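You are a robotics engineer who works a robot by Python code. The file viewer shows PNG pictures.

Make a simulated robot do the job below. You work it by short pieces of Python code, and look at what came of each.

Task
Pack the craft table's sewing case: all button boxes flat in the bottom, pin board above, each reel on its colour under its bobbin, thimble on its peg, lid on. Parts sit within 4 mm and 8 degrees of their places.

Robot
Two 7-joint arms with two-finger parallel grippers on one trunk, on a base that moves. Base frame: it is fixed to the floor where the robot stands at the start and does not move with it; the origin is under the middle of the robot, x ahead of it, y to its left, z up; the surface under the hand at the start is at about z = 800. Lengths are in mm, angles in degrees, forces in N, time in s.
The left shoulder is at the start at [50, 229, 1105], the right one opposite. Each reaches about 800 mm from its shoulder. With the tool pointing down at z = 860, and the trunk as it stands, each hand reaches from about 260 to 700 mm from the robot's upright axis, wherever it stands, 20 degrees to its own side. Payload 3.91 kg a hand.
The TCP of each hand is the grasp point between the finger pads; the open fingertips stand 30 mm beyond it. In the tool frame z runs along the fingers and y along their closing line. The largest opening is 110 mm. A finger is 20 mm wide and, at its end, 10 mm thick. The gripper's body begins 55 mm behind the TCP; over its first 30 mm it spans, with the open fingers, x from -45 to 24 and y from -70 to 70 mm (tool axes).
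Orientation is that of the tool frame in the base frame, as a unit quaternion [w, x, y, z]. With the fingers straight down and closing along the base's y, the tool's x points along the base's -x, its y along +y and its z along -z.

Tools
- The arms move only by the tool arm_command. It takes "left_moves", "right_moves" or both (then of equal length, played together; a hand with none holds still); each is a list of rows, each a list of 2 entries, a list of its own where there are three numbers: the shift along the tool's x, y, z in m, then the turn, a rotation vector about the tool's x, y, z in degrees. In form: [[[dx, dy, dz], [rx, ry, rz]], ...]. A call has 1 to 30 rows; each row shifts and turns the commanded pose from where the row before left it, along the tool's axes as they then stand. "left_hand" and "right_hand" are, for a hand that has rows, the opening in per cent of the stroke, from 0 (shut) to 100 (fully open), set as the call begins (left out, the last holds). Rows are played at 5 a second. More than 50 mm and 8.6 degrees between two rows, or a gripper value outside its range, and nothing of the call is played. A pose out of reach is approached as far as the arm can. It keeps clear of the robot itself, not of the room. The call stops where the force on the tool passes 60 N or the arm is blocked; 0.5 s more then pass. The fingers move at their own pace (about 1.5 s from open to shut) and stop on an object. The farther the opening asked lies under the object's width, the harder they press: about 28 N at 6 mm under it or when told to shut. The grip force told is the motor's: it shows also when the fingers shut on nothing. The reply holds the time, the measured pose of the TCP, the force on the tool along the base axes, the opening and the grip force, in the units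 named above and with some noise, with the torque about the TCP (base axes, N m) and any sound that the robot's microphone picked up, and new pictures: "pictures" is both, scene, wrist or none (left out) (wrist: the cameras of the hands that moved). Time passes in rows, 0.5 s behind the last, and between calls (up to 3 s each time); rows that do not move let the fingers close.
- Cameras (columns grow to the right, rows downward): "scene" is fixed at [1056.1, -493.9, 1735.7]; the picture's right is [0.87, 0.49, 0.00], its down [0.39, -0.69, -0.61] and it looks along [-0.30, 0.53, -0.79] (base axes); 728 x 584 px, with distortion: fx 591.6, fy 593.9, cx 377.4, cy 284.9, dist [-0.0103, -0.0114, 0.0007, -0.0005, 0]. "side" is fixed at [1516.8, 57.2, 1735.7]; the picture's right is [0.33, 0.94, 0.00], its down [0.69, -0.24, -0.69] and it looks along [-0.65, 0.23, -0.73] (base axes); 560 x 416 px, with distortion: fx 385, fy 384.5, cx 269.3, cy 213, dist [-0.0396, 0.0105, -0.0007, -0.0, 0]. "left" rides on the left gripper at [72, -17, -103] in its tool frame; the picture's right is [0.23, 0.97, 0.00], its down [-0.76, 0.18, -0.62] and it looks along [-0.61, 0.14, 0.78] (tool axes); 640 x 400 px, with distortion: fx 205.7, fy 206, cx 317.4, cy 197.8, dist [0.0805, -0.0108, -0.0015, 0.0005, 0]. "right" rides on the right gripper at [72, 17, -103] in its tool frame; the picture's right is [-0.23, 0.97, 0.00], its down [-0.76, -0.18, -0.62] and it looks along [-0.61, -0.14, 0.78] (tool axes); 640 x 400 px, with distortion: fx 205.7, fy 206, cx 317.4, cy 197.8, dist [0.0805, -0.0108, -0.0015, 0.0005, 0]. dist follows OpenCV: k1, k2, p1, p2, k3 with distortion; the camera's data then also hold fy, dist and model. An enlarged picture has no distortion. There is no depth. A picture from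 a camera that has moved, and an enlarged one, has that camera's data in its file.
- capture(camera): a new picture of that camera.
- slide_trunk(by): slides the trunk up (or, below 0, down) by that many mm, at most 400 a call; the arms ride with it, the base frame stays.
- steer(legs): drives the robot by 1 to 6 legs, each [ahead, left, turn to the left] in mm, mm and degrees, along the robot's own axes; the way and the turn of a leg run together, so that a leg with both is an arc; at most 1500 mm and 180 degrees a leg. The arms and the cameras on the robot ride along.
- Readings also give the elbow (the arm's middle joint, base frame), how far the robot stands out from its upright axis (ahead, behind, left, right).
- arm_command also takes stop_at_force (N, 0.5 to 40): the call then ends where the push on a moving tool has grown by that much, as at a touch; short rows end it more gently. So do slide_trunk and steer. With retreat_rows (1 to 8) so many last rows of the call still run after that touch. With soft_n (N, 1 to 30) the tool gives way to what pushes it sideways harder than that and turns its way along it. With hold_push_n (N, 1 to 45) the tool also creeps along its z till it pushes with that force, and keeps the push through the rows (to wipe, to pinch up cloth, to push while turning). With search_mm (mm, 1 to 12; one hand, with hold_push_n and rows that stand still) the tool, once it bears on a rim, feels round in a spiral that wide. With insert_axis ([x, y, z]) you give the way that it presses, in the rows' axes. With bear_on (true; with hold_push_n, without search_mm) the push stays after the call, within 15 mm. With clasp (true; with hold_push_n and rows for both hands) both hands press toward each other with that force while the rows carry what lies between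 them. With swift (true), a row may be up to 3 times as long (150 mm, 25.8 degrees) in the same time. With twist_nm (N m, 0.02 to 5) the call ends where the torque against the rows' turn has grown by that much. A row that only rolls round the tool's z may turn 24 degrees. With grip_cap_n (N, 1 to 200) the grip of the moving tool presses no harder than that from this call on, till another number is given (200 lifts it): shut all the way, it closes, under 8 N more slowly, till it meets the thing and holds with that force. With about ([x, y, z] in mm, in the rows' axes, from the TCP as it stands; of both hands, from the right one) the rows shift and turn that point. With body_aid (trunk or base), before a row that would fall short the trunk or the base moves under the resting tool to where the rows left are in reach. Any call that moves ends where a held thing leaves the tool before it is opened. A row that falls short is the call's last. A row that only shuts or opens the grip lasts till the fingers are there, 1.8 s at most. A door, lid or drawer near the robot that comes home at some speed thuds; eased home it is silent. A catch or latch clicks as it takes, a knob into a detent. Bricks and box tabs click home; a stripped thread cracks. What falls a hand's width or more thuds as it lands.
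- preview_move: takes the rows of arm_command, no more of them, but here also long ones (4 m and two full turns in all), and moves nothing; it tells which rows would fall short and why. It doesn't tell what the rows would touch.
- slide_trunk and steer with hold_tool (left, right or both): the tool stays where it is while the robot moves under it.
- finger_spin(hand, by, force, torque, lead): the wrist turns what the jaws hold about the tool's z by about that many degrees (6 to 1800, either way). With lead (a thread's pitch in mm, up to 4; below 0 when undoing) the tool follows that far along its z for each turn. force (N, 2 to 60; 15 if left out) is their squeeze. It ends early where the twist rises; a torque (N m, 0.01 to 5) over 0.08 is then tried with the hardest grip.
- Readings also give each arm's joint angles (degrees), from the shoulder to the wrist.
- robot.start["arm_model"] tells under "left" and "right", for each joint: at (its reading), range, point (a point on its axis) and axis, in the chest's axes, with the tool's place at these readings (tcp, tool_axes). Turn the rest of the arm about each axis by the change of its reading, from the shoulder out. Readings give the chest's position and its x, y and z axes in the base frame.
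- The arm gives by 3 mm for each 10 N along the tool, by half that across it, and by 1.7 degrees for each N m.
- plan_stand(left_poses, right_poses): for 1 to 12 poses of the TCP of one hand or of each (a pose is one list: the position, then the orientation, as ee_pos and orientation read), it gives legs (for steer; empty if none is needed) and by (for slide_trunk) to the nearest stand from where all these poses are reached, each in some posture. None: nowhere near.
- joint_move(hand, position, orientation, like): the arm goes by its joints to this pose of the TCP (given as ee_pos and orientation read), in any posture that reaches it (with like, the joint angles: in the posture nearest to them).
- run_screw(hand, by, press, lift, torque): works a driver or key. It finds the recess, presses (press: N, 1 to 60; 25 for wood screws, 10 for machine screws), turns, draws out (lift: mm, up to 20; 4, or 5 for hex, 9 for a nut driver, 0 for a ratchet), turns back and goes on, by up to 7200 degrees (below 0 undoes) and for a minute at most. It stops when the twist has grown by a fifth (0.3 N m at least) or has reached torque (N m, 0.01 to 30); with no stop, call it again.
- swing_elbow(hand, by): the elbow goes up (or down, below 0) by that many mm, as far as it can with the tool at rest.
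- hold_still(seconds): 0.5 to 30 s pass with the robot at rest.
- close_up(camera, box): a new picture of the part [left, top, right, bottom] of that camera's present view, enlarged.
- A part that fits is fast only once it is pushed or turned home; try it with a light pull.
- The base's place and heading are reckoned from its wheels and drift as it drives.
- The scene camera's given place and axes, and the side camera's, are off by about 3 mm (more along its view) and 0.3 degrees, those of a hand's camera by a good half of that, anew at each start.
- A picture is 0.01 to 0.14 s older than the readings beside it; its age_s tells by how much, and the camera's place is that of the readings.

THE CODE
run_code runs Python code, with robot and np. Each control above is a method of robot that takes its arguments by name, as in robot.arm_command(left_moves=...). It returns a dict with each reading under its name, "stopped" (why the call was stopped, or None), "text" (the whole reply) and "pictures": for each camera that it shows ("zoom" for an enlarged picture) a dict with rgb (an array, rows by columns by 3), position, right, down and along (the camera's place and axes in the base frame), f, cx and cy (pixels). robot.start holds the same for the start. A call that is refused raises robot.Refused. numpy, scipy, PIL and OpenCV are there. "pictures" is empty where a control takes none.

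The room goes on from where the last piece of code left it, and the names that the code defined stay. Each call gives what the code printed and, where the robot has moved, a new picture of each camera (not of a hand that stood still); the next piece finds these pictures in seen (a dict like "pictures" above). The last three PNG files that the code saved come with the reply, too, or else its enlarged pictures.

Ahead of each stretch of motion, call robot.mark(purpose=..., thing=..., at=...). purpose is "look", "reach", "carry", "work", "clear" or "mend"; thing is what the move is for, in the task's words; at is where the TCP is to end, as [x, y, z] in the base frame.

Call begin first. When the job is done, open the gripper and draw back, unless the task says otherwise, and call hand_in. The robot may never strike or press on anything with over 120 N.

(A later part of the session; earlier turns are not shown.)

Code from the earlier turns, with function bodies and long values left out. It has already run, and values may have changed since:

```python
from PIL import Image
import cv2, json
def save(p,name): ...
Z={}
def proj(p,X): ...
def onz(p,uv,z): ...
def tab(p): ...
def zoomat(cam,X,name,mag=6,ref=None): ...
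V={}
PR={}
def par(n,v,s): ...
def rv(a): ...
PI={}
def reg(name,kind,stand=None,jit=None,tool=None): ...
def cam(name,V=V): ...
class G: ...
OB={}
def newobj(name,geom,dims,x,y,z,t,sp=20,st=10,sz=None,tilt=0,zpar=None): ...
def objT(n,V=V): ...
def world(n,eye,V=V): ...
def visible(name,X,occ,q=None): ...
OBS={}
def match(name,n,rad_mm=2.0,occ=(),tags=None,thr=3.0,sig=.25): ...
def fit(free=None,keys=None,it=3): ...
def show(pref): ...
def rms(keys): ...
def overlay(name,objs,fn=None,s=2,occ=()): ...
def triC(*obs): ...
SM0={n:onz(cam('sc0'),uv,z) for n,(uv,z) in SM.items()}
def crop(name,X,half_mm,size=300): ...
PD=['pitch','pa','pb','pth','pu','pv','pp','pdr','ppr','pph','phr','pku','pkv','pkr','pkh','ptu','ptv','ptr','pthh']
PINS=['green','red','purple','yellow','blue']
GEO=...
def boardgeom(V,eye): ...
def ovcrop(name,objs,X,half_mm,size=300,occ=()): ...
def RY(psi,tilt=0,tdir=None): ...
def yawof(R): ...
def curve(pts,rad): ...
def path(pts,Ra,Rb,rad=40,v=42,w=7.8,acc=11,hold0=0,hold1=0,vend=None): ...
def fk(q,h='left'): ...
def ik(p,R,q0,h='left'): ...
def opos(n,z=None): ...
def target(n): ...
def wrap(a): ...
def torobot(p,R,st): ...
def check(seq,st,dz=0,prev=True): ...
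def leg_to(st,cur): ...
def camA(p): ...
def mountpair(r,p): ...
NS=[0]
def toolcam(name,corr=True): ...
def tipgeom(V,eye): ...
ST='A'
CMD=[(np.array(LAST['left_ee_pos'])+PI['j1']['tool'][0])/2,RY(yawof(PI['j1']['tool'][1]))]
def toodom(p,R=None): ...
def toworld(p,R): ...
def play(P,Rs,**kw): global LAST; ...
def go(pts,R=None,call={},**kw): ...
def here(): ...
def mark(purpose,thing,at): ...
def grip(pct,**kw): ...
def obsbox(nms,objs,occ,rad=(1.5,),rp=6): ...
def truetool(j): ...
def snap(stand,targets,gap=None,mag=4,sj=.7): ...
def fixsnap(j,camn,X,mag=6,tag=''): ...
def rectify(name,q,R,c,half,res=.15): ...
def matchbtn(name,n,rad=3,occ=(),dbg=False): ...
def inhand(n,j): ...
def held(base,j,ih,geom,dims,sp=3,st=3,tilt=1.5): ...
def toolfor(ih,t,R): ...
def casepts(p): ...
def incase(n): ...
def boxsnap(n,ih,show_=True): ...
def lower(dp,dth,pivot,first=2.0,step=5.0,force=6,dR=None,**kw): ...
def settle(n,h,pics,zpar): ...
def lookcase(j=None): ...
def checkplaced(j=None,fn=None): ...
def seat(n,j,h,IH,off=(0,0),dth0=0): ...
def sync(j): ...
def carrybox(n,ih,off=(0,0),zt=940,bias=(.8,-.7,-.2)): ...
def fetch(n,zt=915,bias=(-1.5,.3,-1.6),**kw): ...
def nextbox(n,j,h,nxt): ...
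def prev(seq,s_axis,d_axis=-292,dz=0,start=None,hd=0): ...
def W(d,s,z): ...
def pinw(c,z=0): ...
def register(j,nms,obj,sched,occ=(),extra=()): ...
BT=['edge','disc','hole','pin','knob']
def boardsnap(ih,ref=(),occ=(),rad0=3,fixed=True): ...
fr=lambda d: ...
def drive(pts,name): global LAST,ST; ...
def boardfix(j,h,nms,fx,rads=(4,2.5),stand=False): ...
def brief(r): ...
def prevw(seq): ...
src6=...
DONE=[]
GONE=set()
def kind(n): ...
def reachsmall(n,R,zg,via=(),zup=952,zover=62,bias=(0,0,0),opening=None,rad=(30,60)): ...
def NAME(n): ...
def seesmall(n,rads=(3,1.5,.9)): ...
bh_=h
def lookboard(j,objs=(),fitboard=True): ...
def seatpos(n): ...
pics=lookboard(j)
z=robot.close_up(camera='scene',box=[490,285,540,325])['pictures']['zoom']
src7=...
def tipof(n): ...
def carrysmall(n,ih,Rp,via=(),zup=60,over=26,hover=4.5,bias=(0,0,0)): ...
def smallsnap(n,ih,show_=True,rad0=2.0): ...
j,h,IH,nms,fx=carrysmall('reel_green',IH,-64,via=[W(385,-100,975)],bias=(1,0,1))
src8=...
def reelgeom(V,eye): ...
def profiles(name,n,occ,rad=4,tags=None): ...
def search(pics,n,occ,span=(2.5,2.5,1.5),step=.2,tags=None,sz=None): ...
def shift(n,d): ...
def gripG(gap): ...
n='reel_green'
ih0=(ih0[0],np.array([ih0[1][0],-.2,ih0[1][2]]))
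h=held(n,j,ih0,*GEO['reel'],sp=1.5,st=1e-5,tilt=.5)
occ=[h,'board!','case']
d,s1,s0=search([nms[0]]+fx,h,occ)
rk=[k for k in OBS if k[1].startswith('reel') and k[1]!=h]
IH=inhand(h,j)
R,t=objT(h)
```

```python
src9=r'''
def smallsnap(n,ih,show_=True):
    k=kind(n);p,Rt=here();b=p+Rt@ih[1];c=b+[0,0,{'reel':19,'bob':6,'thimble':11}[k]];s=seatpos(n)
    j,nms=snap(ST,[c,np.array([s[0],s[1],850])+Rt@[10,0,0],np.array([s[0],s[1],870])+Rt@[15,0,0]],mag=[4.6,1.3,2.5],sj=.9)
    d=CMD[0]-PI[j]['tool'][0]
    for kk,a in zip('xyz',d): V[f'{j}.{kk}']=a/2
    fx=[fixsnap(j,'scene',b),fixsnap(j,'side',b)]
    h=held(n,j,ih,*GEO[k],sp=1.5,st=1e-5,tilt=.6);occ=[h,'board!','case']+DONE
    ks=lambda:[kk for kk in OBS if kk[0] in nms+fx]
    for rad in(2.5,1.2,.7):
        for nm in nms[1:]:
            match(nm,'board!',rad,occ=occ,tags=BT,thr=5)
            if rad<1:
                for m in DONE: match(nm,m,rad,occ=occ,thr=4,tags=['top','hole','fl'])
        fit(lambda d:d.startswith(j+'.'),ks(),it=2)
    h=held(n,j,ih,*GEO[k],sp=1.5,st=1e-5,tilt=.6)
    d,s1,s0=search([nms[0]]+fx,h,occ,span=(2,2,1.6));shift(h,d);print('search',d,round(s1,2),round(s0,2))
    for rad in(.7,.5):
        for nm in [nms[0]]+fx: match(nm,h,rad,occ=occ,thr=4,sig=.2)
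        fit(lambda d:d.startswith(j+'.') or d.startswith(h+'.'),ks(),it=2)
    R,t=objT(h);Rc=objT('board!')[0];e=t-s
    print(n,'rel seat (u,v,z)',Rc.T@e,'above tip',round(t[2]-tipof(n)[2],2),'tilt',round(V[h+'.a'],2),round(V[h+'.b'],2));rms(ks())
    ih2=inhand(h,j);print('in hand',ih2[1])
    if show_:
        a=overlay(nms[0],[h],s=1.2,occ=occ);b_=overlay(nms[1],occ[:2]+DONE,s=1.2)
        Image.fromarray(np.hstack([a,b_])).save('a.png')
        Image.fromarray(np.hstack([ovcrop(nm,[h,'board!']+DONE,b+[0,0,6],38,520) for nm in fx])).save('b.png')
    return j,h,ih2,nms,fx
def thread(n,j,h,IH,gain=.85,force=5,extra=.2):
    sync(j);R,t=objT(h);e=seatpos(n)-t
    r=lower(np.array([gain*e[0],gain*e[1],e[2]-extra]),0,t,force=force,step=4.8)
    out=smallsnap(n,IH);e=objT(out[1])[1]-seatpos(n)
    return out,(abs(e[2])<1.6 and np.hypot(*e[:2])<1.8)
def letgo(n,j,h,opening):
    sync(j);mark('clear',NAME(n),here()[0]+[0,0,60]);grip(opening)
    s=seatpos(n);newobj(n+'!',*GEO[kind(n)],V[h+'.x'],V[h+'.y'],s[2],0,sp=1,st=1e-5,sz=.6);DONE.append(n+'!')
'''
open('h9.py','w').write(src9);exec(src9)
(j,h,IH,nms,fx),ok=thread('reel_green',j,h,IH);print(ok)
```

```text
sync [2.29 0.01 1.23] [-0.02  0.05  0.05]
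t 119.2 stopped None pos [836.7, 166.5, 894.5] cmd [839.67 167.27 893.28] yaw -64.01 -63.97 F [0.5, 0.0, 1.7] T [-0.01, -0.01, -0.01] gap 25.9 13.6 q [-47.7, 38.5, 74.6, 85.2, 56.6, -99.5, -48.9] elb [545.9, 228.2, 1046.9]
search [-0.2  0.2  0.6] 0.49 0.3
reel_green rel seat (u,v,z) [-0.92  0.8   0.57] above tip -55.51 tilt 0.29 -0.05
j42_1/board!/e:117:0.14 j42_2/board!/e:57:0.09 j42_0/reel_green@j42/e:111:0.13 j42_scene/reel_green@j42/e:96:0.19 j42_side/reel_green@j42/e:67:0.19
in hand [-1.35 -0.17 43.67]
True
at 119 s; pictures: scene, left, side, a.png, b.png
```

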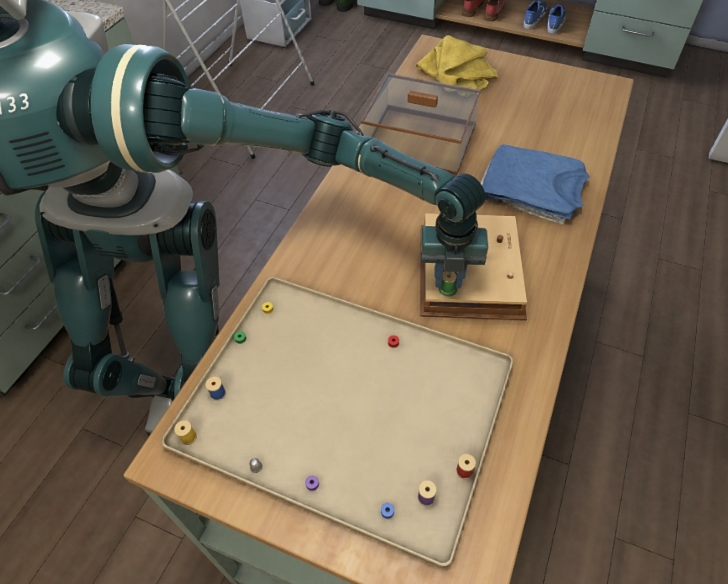

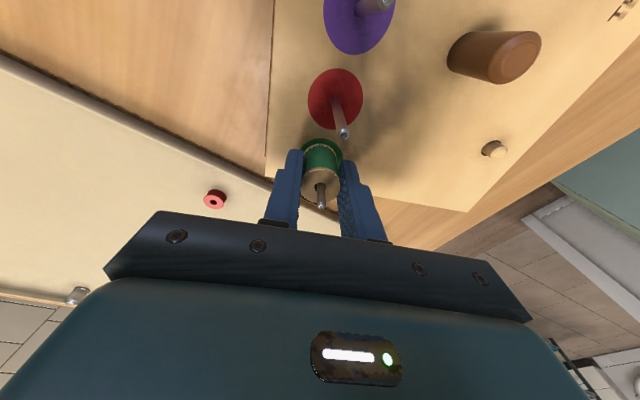

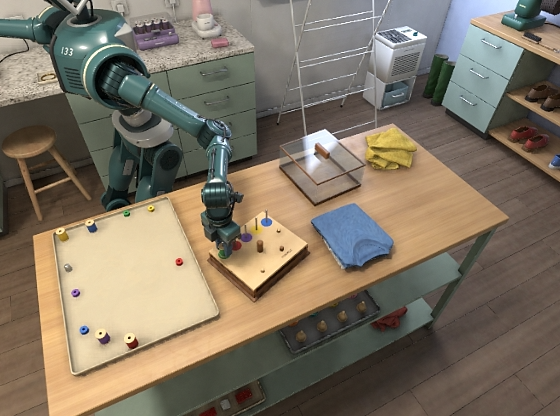

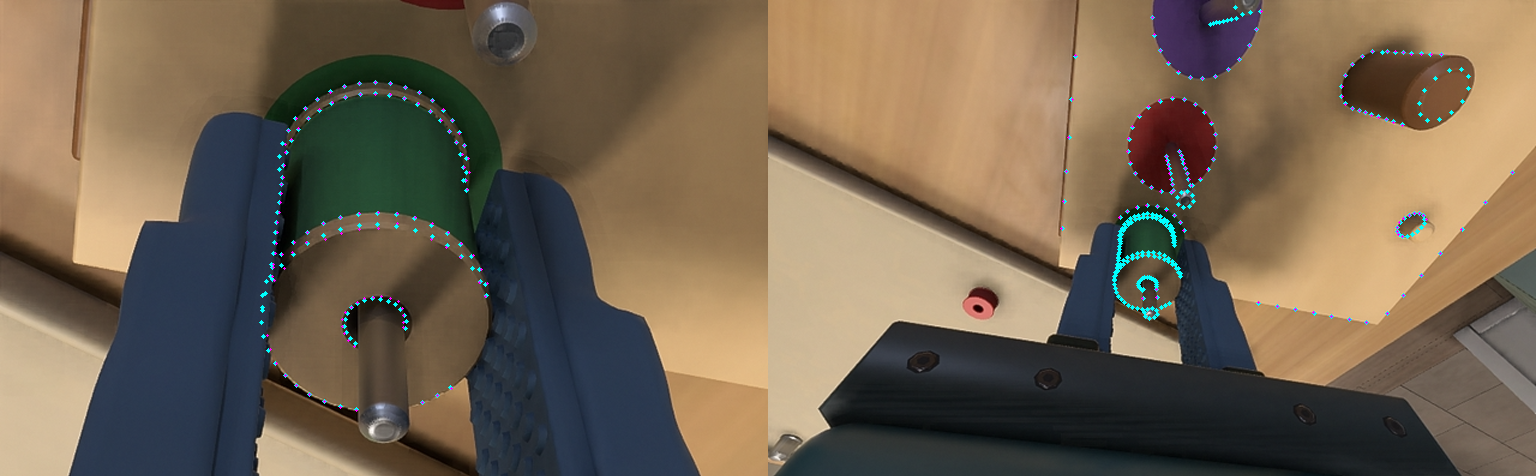

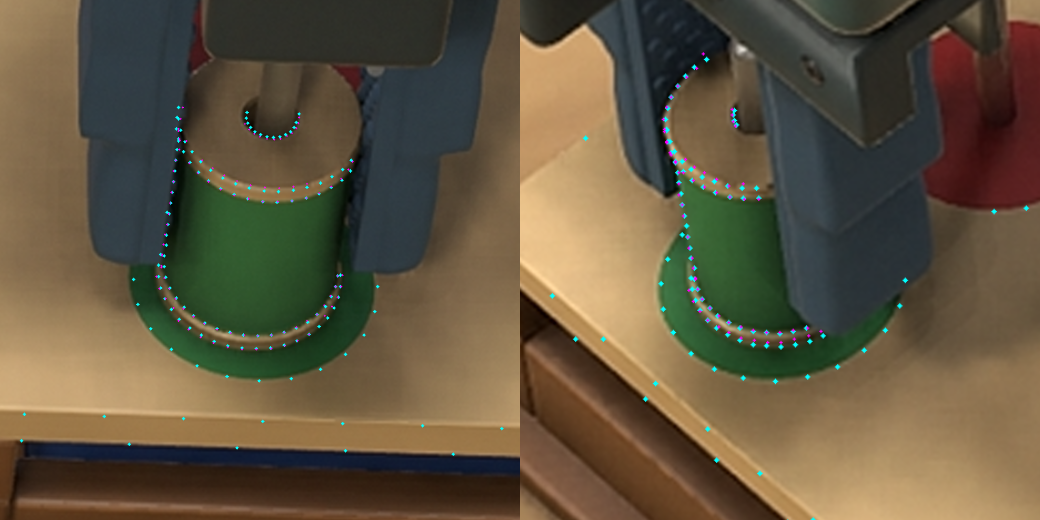

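```python
src10=r'''
def reachsmall(n,R,zg,via=(),zup=956,zover=62,bias=(0,0,0),opening=None,hc=None,rad=(26,60)):
    hc={'reel':28,'bob':7,'thimble':12}[kind(n)] if hc is None else hc
    g=opos(n)+[0,0,hc]-R[:,2]*(zg-hc);p0=here()[0];mark('reach',NAME(n),g);g=g-bias
    zup=max(zup,p0[2]+25);pts=[[p0[0],p0[1],zup]]+list(via)+[g+[0,0,zover],g]
    rr=[min(rad[0],(zup-p0[2])*.4)]+[90]*len(via)+[min(rad[1],zover*.55)]
    go(pts,R,rad=rr,hold0=zup-p0[2]-8,hold1=40,v=46,w=8.3,call={} if opening is None else dict(left_hand=opening))
    return seesmall(n)
def seesmall(n):
    c=opos(n)+[0,0,{'reel':22,'bob':6,'thimble':11}[kind(n)]]
    j,nms=snap(ST,[c,c],mag=[1.5,4.2],sj=.8)
    d=CMD[0]-PI[j]['tool'][0]
    for k,a in zip('xyz',d): V[f'{j}.{k}']=a/3;PR[f'{j}.{k}']=(a/4,1.2)
    rest=[m for m in SM0 if m not in GONE]
    d,s1,s0=search([nms[1]],n,rest,span=(3.6,3.6,2.4),step=.3);print('search',d,round(s1,2),round(s0,2))
    for k,a in zip('xyz',d): V[f'{j}.{k}']-=a
    for rad in(.8,.5):
        match(nms[1],n,rad,occ=rest,thr=4)
        for m in rest:
            if m!=n: match(nms[0],m,rad*2,occ=rest,thr=4,sig=.4)
        fit(lambda d:d.startswith(j+'.'),[k for k in OBS if k[0] in nms],it=2)
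    rms([k for k in OBS if k[0] in nms]);sync(j);ih=inhand(n,j);p,Rt=truetool(j);print('tool - part (world)',p-opos(n),'in tool',ih[1])
    overlay(nms[1],rest,'a',s=1.4);return j,ih,nms
def review(j,last):
    pics=lookboard(j,[last]);Image.fromarray(np.hstack([cv2.resize(Z[pics[0]]['rgb'],(654,522)),cv2.resize(Z[pics[2]]['rgb'],(706,522))])).save('b.png')
'''
open('h10.py','w').write(src10);exec(src10)
letgo('reel_green',j,h,38)
j,IH,nms=reachsmall('reel_red',RY(0,15),48,via=[W(420,-90,958)],bias=(-1,0,-1))
review(j,'reel_green!')
```

```text
sync [-1.14  0.19  0.28] [-0.04  0.11  0.05]
t 119.8 stopped None pos [837.2, 165.7, 894.6] cmd [838.53 167.46 893.56] yaw -64.01 -63.97 F [0.1, 0.1, 0.6] T [0.02, -0.01, 0.0] gap 42.2 0.0 q [-47.6, 38.6, 74.5, 85.2, 56.6, -99.5, -48.8] elb [545.9, 228.2, 1046.9]
t 123.4 stopped None pos [999.1, -122.8, 851.9] cmd [1001.72 -121.09  851.82] yaw -0.12 0.03 F [-1.0, 0.6, 0.2] T [0.0, 0.01, -0.05] gap 42.2 0.1 q [21.9, 59.5, 1.4, 44.7, 44.4, -73.8, 32.5] elb [688.7, 21.5, 1067.0]
search [-0.6  0.3  0.6] 0.56 0.19
j43_1/reel_red/e:140:0.09 j43_0/reel_purple/e:147:0.12
sync [-1.77 -1.05 -0.85] [-0.12  0.01 -0.04]
tool - part (world) [-5.95 -1.05 47.47] in tool [ 6.53  1.15 47.39]
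k44sceneA/board!/e:255:0.05 k44sceneA/reel_green!/e:64:0.16 k44sceneB/board!/e:224:0.05 k44sceneB/reel_green!/e:143:0.14 k44side/board!/e:305:0.06 k44side/reel_green!/e:135:0.29
board rel case [-0.21 -0.47 43.69] 0.21 -0.01 -0.01
reel_green! [-0.68  0.52  0.23]
at 123 s; pictures: scene, left, side, a.png, b.png
```

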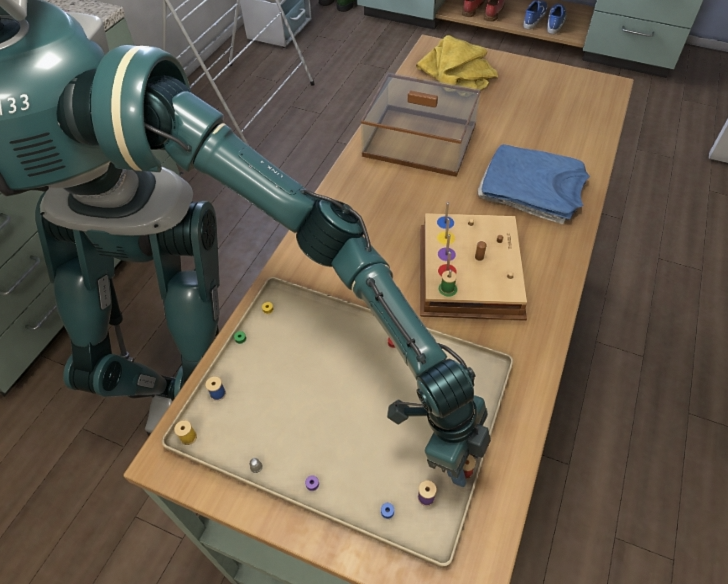

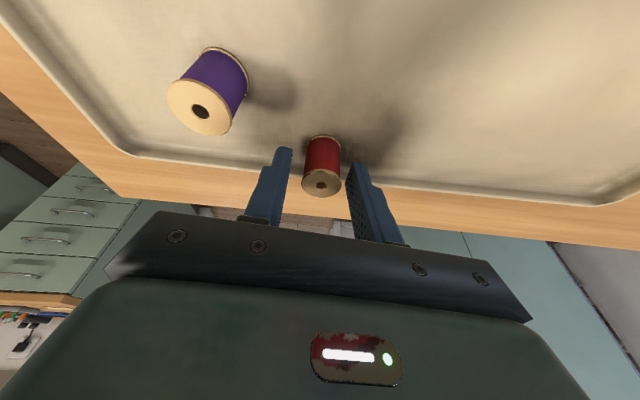

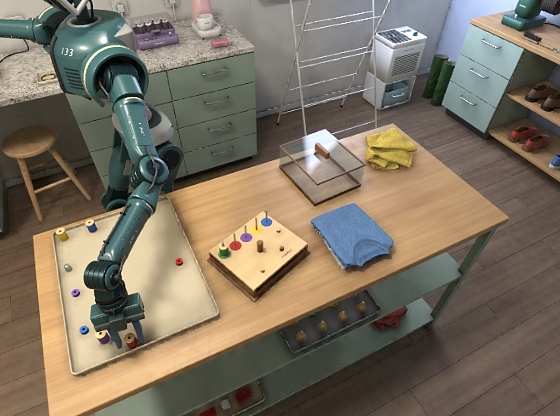

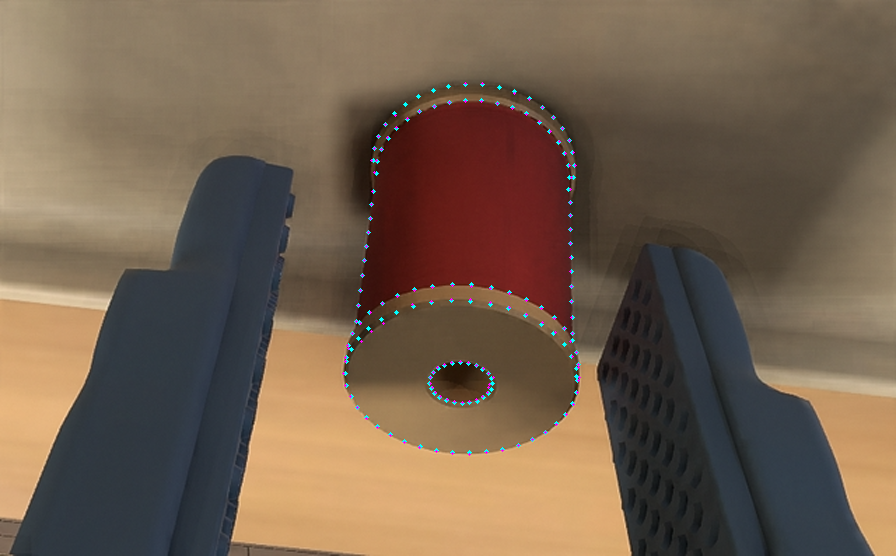

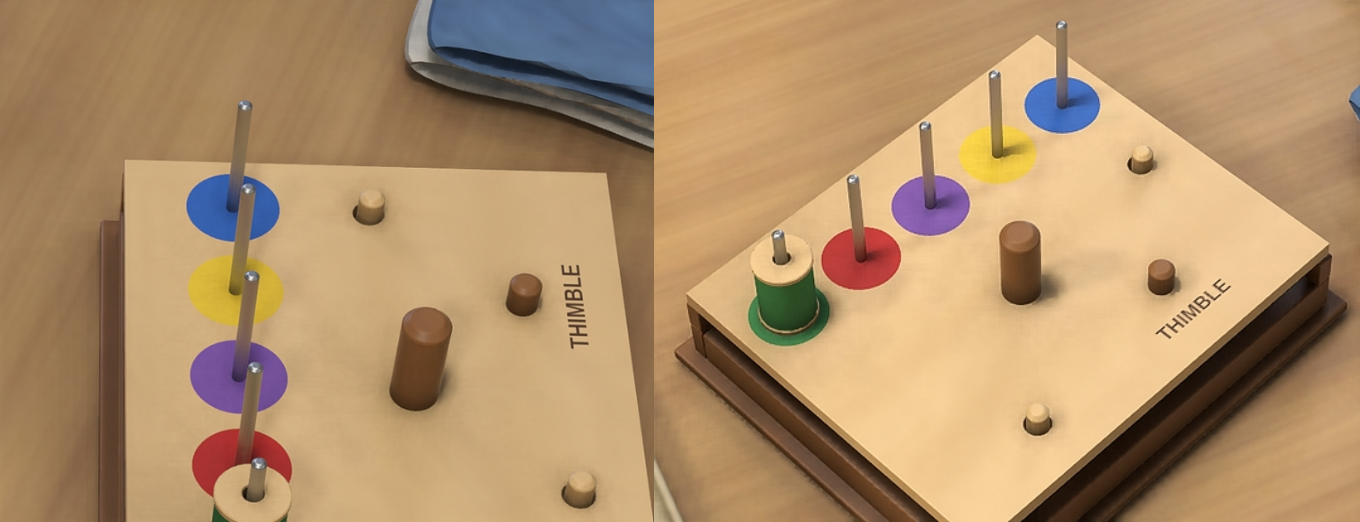

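```python
grip(0)
j,h,IH,nms,fx=carrysmall('reel_red',IH,-55,via=[W(400,-50,980)],bias=(1.2,.3,1))
```

```text
t 124.5 stopped None pos [999.1, -122.8, 852.0] cmd [ 999.95 -122.14  850.97] yaw -0.1 0.03 F [-0.1, 0.6, -0.2] T [0.0, -0.02, -0.01] gap 26.0 13.7 q [21.8, 59.5, 1.4, 44.8, 44.4, -73.7, 32.5] elb [688.7, 21.5, 1067.0]
t 128.0 stopped None pos [816.0, 207.9, 958.2] cmd [815.84 209.03 956.37] yaw -55.24 -54.97 F [-0.2, 0.9, 0.2] T [0.04, -0.02, 0.01] gap 26.0 13.3 q [-51.2, 30.7, 92.8, 90.3, 66.8, -101.2, -48.8] elb [502.3, 247.1, 1044.5]
search [ 0.2 -0.2 -0.2] 0.57 0.28
reel_red rel seat (u,v,z) [ 1.02  0.18 59.9 ] above tip 3.82 tilt 0.4 -0.18
j45_1/board!/e:176:0.12 j45_2/board!/e:129:0.08 j45_0/reel_red@j45/e:127:0.08 j45_scene/reel_red@j45/e:117:0.10 j45_side/reel_red@j45/e:104:0.09
in hand [ 6.5  -0.06 47.64]
at 128 s; pictures: scene, left, side, a.png, b.png
```

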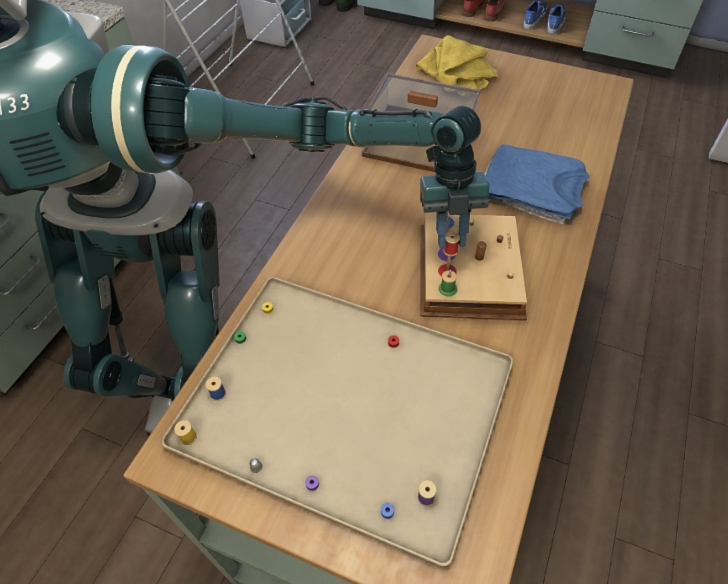

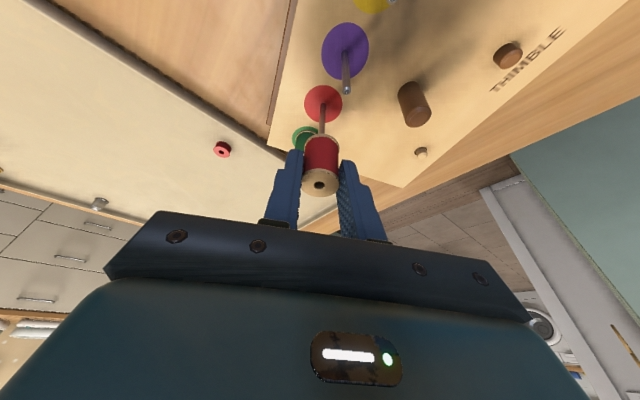

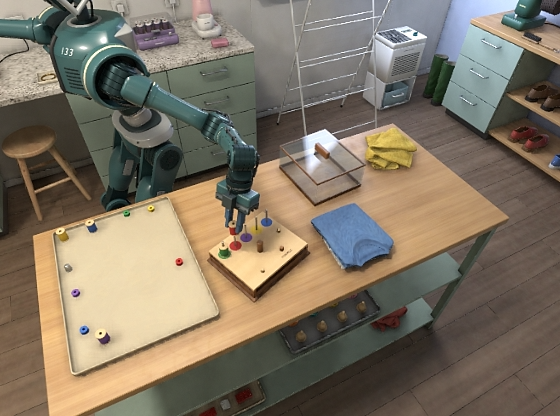

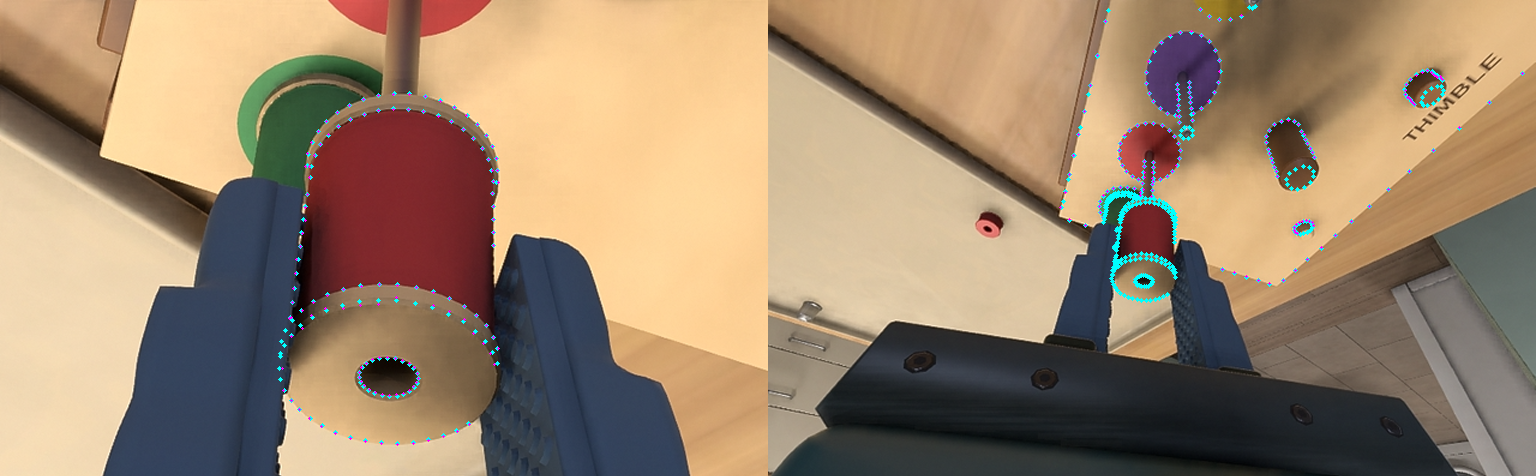

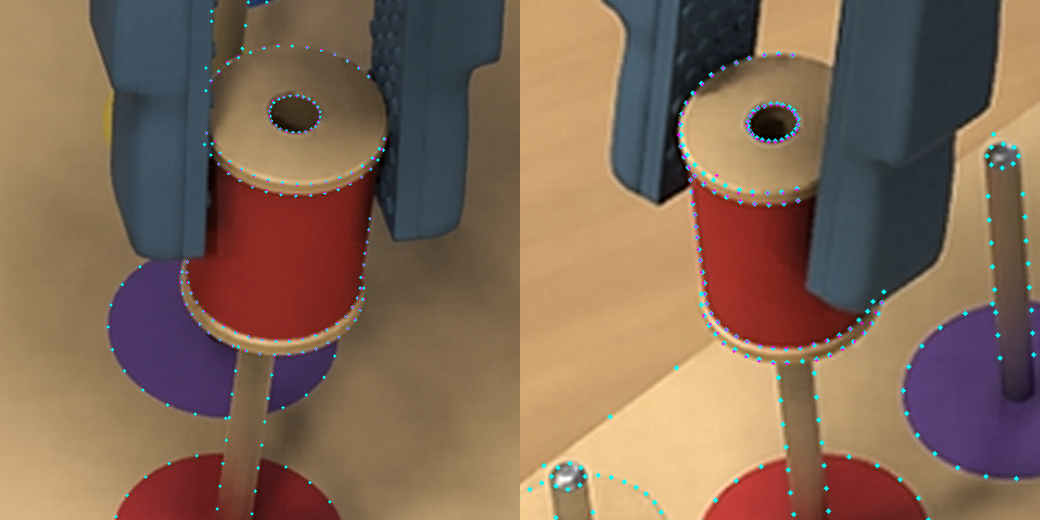

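```python
(j,h,IH,nms,fx),ok=thread('reel_red',j,h,IH,gain=.55,extra=0);print(ok)
if ok:
    letgo('reel_red',j,h,38)
    j,IH,nms=reachsmall('reel_purple',RY(-25,15),47,via=[W(400,-90,960)],zup=958,bias=(-1.8,-.5,-1))
    review(j,'reel_red!')
```

```text
sync [1.63 0.9  0.54] [ 0.02 -0.28 -0.09]
t 131.5 stopped None pos [815.5, 207.0, 897.4] cmd [817.02 209.59 897.  ] yaw -55.24 -54.97 F [0.1, -0.1, 3.7] T [-0.02, 0.06, 0.0] gap 26.0 13.4 q [-47.5, 27.7, 86.2, 86.8, 63.2, -94.1, -52.5] elb [492.5, 238.6, 1025.8]
search [ 0.2 -0.2 -0.2] 0.53 0.3
reel_red rel seat (u,v,z) [0.5  0.02 0.17] above tip -55.92 tilt 0.47 0.07
j46_1/board!/e:157:0.08 j46_1/reel_green!/e:27:0.18 j46_2/board!/e:94:0.10 j46_2/reel_green!/e:32:0.09 j46_0/reel_red@j46/e:112:0.12 j46_scene/reel_red@j46/e:72:0.17 j46_side/reel_red@j46/e:95:0.23
in hand [ 6.49  0.01 47.71]
True
sync [-0.03  0.05  0.21] [-0.1  -0.31 -0.09]
t 132.1 stopped None pos [817.1, 207.7, 896.4] cmd [816.99 209.64 897.21] yaw -55.22 -54.97 F [-0.4, -0.2, -0.1] T [0.01, -0.01, 0.02] gap 42.0 0.0 q [-47.5, 27.7, 86.1, 86.8, 63.2, -94.0, -52.6] elb [491.3, 237.7, 1026.6]
t 135.8 stopped None pos [965.9, -187.3, 850.0] cmd [ 967.86 -185.7   850.86] yaw -25.05 -24.97 F [-0.3, -0.5, 0.2] T [-0.01, -0.02, -0.03] gap 42.0 0.1 q [21.9, 56.8, -0.9, 52.5, 47.6, -74.2, 15.0] elb [679.0, 9.5, 1054.7]
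search [-1.5  0.9  1.8] 0.59 0.19
j47_1/reel_purple/e:143:0.09 j47_0/bob_blue/e:71:0.07
sync [-1.   -0.7  -1.17] [ 0.03 -0.01  0.12]
tool - part (world) [-3.66  1.88 46.19] in tool [ 7.99 -0.19 45.68]
k48sceneA/board!/e:232:0.05 k48sceneA/reel_red!/e:116:0.15 k48sceneB/board!/e:202:0.05 k48sceneB/reel_red!/e:117:0.15 k48side/board!/e:288:0.05 k48side/reel_red!/e:123:0.30
board rel case [ 0.09 -0.63 43.68] 0.3 -0.0 -0.02
reel_red! [0.25 0.07 0.09]
at 136 s; pictures: scene, left, side, a.png, b.png
```

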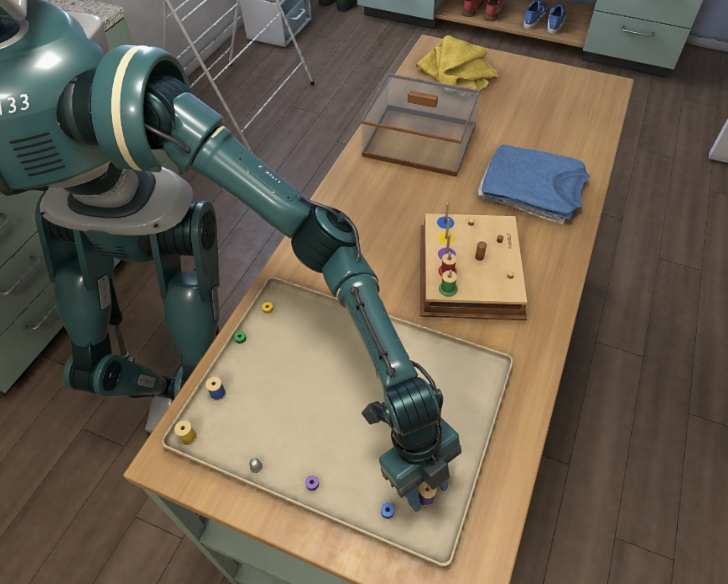

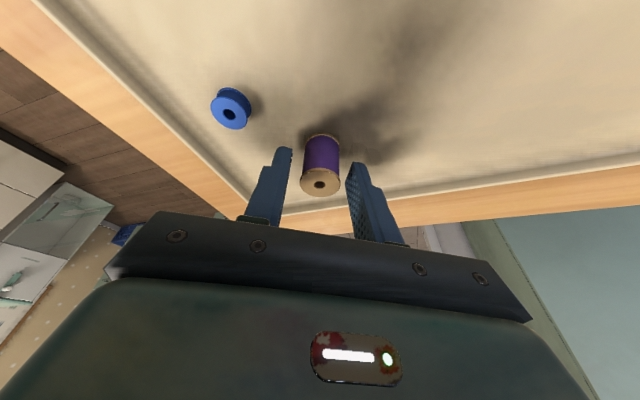

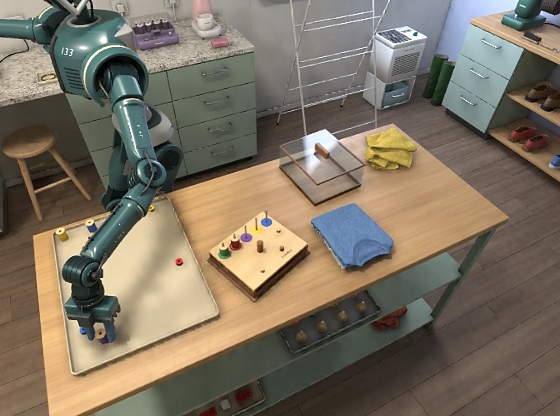

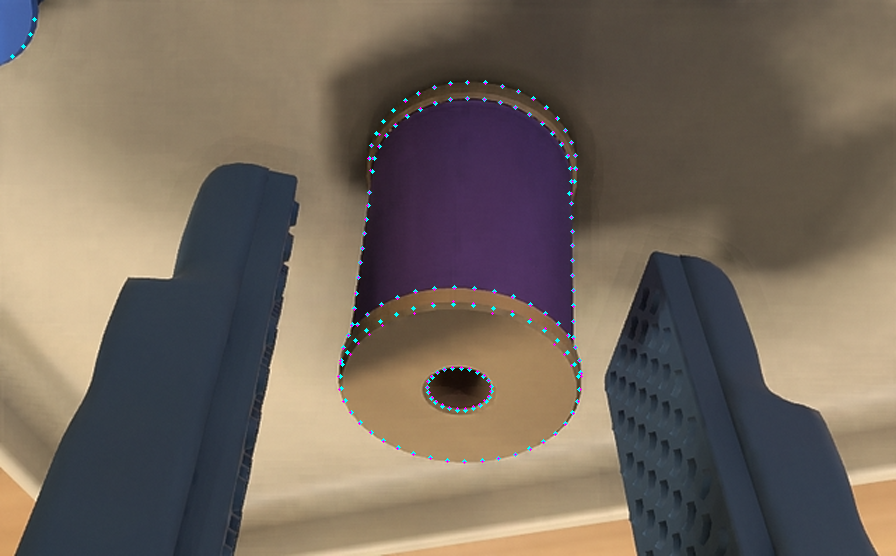

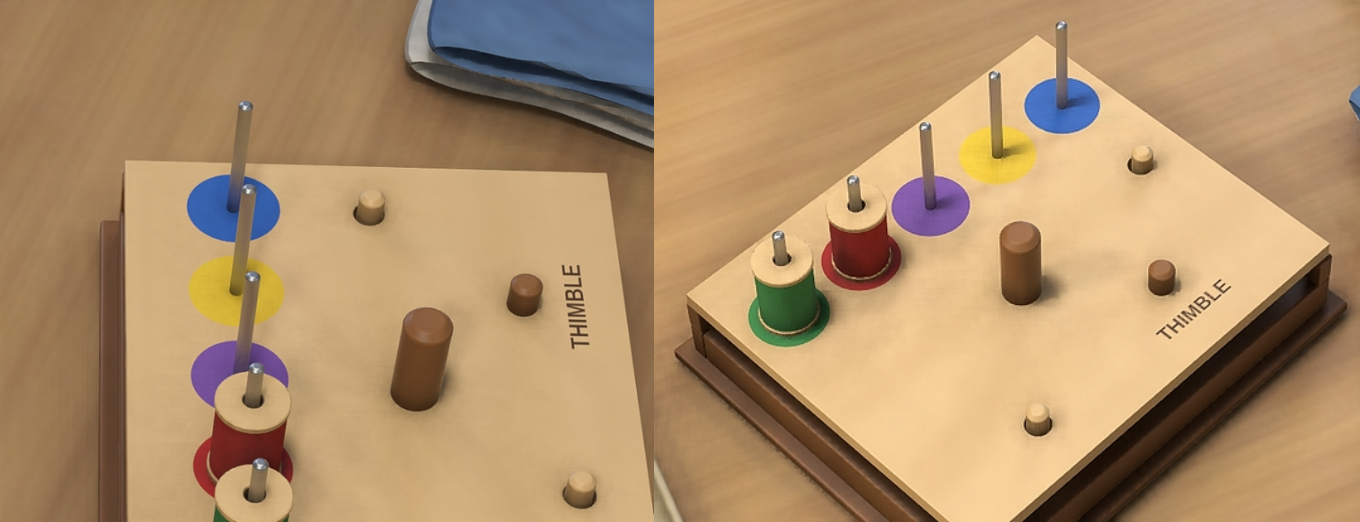

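```python
grip(0)
j,h,IH,nms,fx=carrysmall('reel_purple',IH,-52,via=[W(390,-40,980)],bias=(1.5,.6,.6))
```

```text
t 137.0 stopped None pos [966.0, -187.4, 849.9] cmd [ 966.86 -186.4   849.69] yaw -25.05 -24.97 F [-0.1, -0.4, 0.3] T [-0.03, -0.01, -0.01] gap 25.8 12.9 q [21.9, 56.8, -0.9, 52.5, 47.5, -74.2, 15.0] elb [679.0, 9.5, 1054.7]
t 140.9 stopped None pos [798.2, 244.3, 957.4] cmd [797.68 245.51 955.47] yaw -52.08 -51.97 F [0.2, -0.4, -0.5] T [-0.01, -0.02, 0.03] gap 25.8 13.3 q [-51.2, 27.5, 97.0, 89.0, 65.0, -102.9, -51.9] elb [483.6, 248.5, 1039.2]
search [-0.  -0.  -0.2] 0.57 0.28
reel_purple rel seat (u,v,z) [ 0.24  1.4  60.39] above tip 4.29 tilt 0.55 0.14
j49_1/board!/e:190:0.09 j49_1/reel_green!/e:2:1.17 j49_2/board!/e:148:0.05 j49_0/reel_purple@j49/e:127:0.09 j49_scene/reel_purple@j49/e:120:0.09 j49_side/reel_purple@j49/e:101:0.13
in hand [ 8.24 -0.16 45.68]
at 141 s; pictures: scene, left, side, a.png, b.png
```

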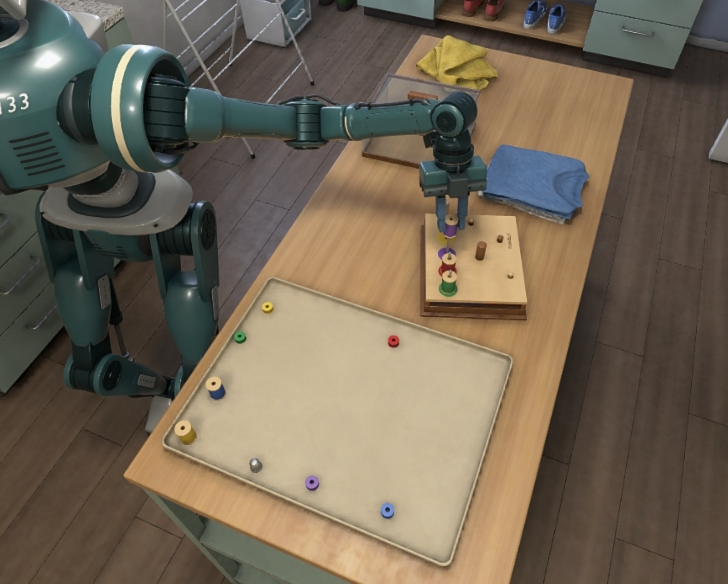

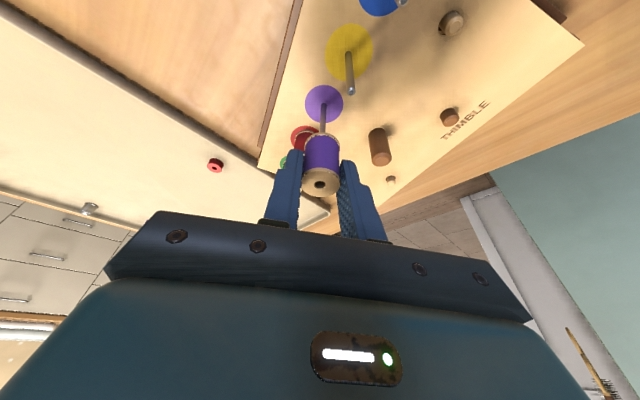

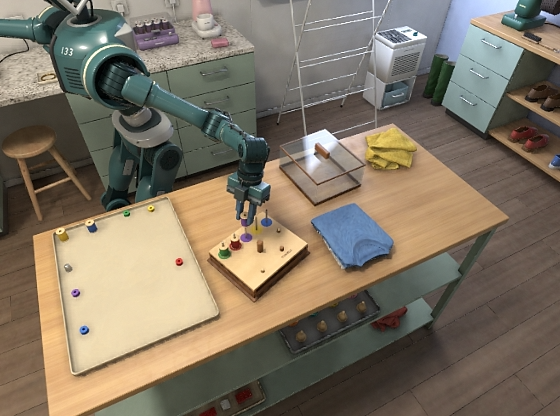

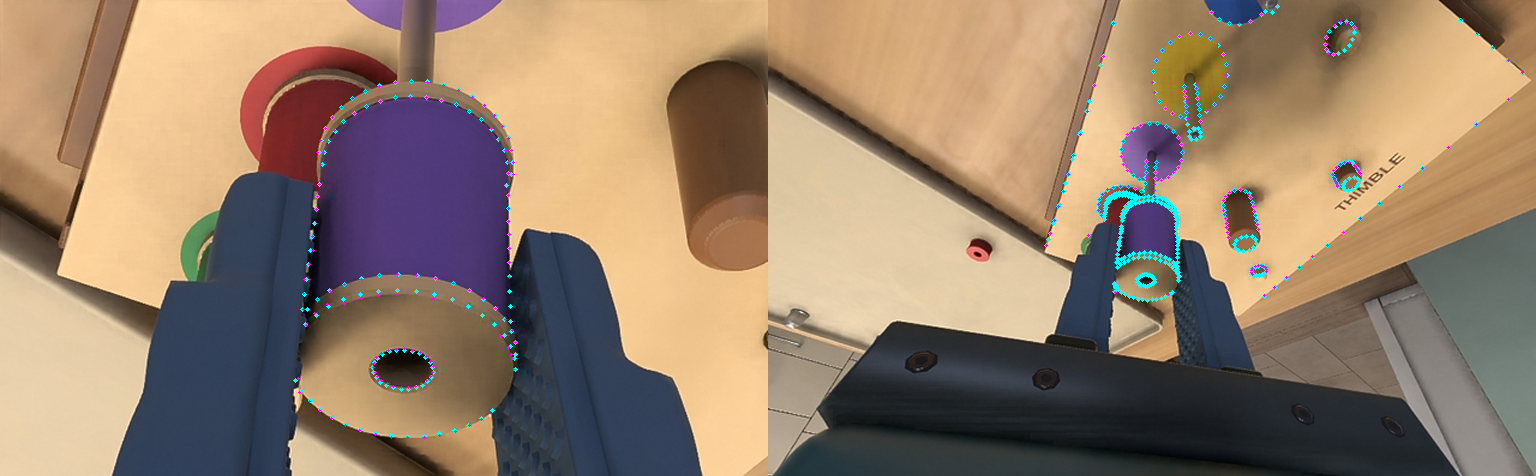

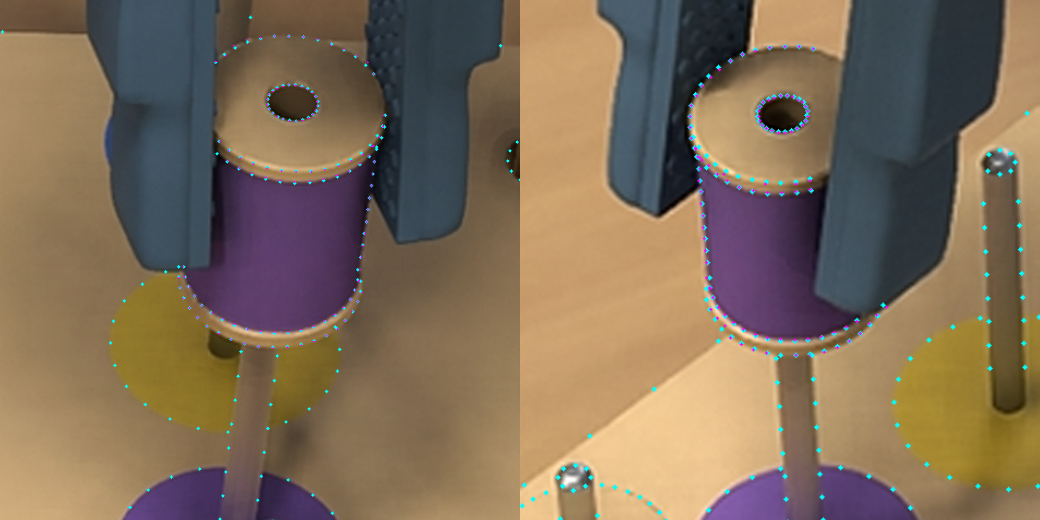

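```python
(j,h,IH,nms,fx),ok=thread('reel_purple',j,h,IH,gain=.65,extra=0);print(ok)
if ok: letgo('reel_purple',j,h,38)
print('corner1',*triC(('tr1',(52,548)),('trs1',(37,152))),'corner2',*triC(('tr1',(403,27)),('trs1',(487,11))))
for nm,uvs in(('tr1',[(120,437),(230,277),(330,128)]),('tr3',[(60,301),(300,404)])):
    print([tab(onz(cam(nm),uv,812)) for uv in uvs])
Image.fromarray(np.hstack([crop(n+c,opos(n)+[0,0,8],50,380) for n in('reel_yellow','bob_green') for c in('_sc','_sd')])).save('c.png')
```

```text
sync [1.13 1.54 0.47] [ 0.24 -0.08  0.04]
t 144.2 stopped None pos [797.0, 244.0, 896.8] cmd [799.09 246.17 895.55] yaw -52.08 -51.97 F [-0.1, -0.1, 0.6] T [0.01, -0.05, 0.0] gap 25.8 13.4 q [-47.5, 24.7, 90.7, 85.4, 61.5, -95.7, -55.7] elb [474.3, 238.7, 1023.5]
search [-0. -0. -0.] 0.54 0.29
reel_purple rel seat (u,v,z) [0.41 1.04 0.21] above tip -55.89 tilt 0.91 0.13
j50_1/board!/e:160:0.09 j50_1/reel_red!/e:24:0.13 j50_2/board!/e:84:0.05 j50_2/reel_red!/e:27:0.13 j50_0/reel_purple@j50/e:113:0.08 j50_scene/reel_purple@j50/e:80:0.13 j50_side/reel_purple@j50/e:89:0.24
in hand [ 8.28 -0.14 45.56]
True
sync [0.19 0.53 0.12] [0.29 0.06 0.03]
t 145.2 stopped None pos [797.9, 243.9, 896.7] cmd [799.27 246.71 895.67] yaw -52.07 -51.97 F [-0.1, 1.4, -0.5] T [-0.01, 0.01, 0.03] gap 42.0 0.0 q [-47.4, 24.8, 90.7, 85.5, 61.5, -95.7, -55.6] elb [474.3, 238.7, 1023.5]
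corner1 [ 555.12 -325.75  818.81] [2.92 2.92] corner2 [511.98  39.85 815.12] [0.76 0.76]
[array([  23.37, -318.26]), array([  25.27, -211.58]), array([  25.91, -100.84])]
[array([ 197.03, -393.03]), array([ 345.89, -392.87])]
at 145 s; pictures: scene, left, side, a.png, b.png, c.png
```

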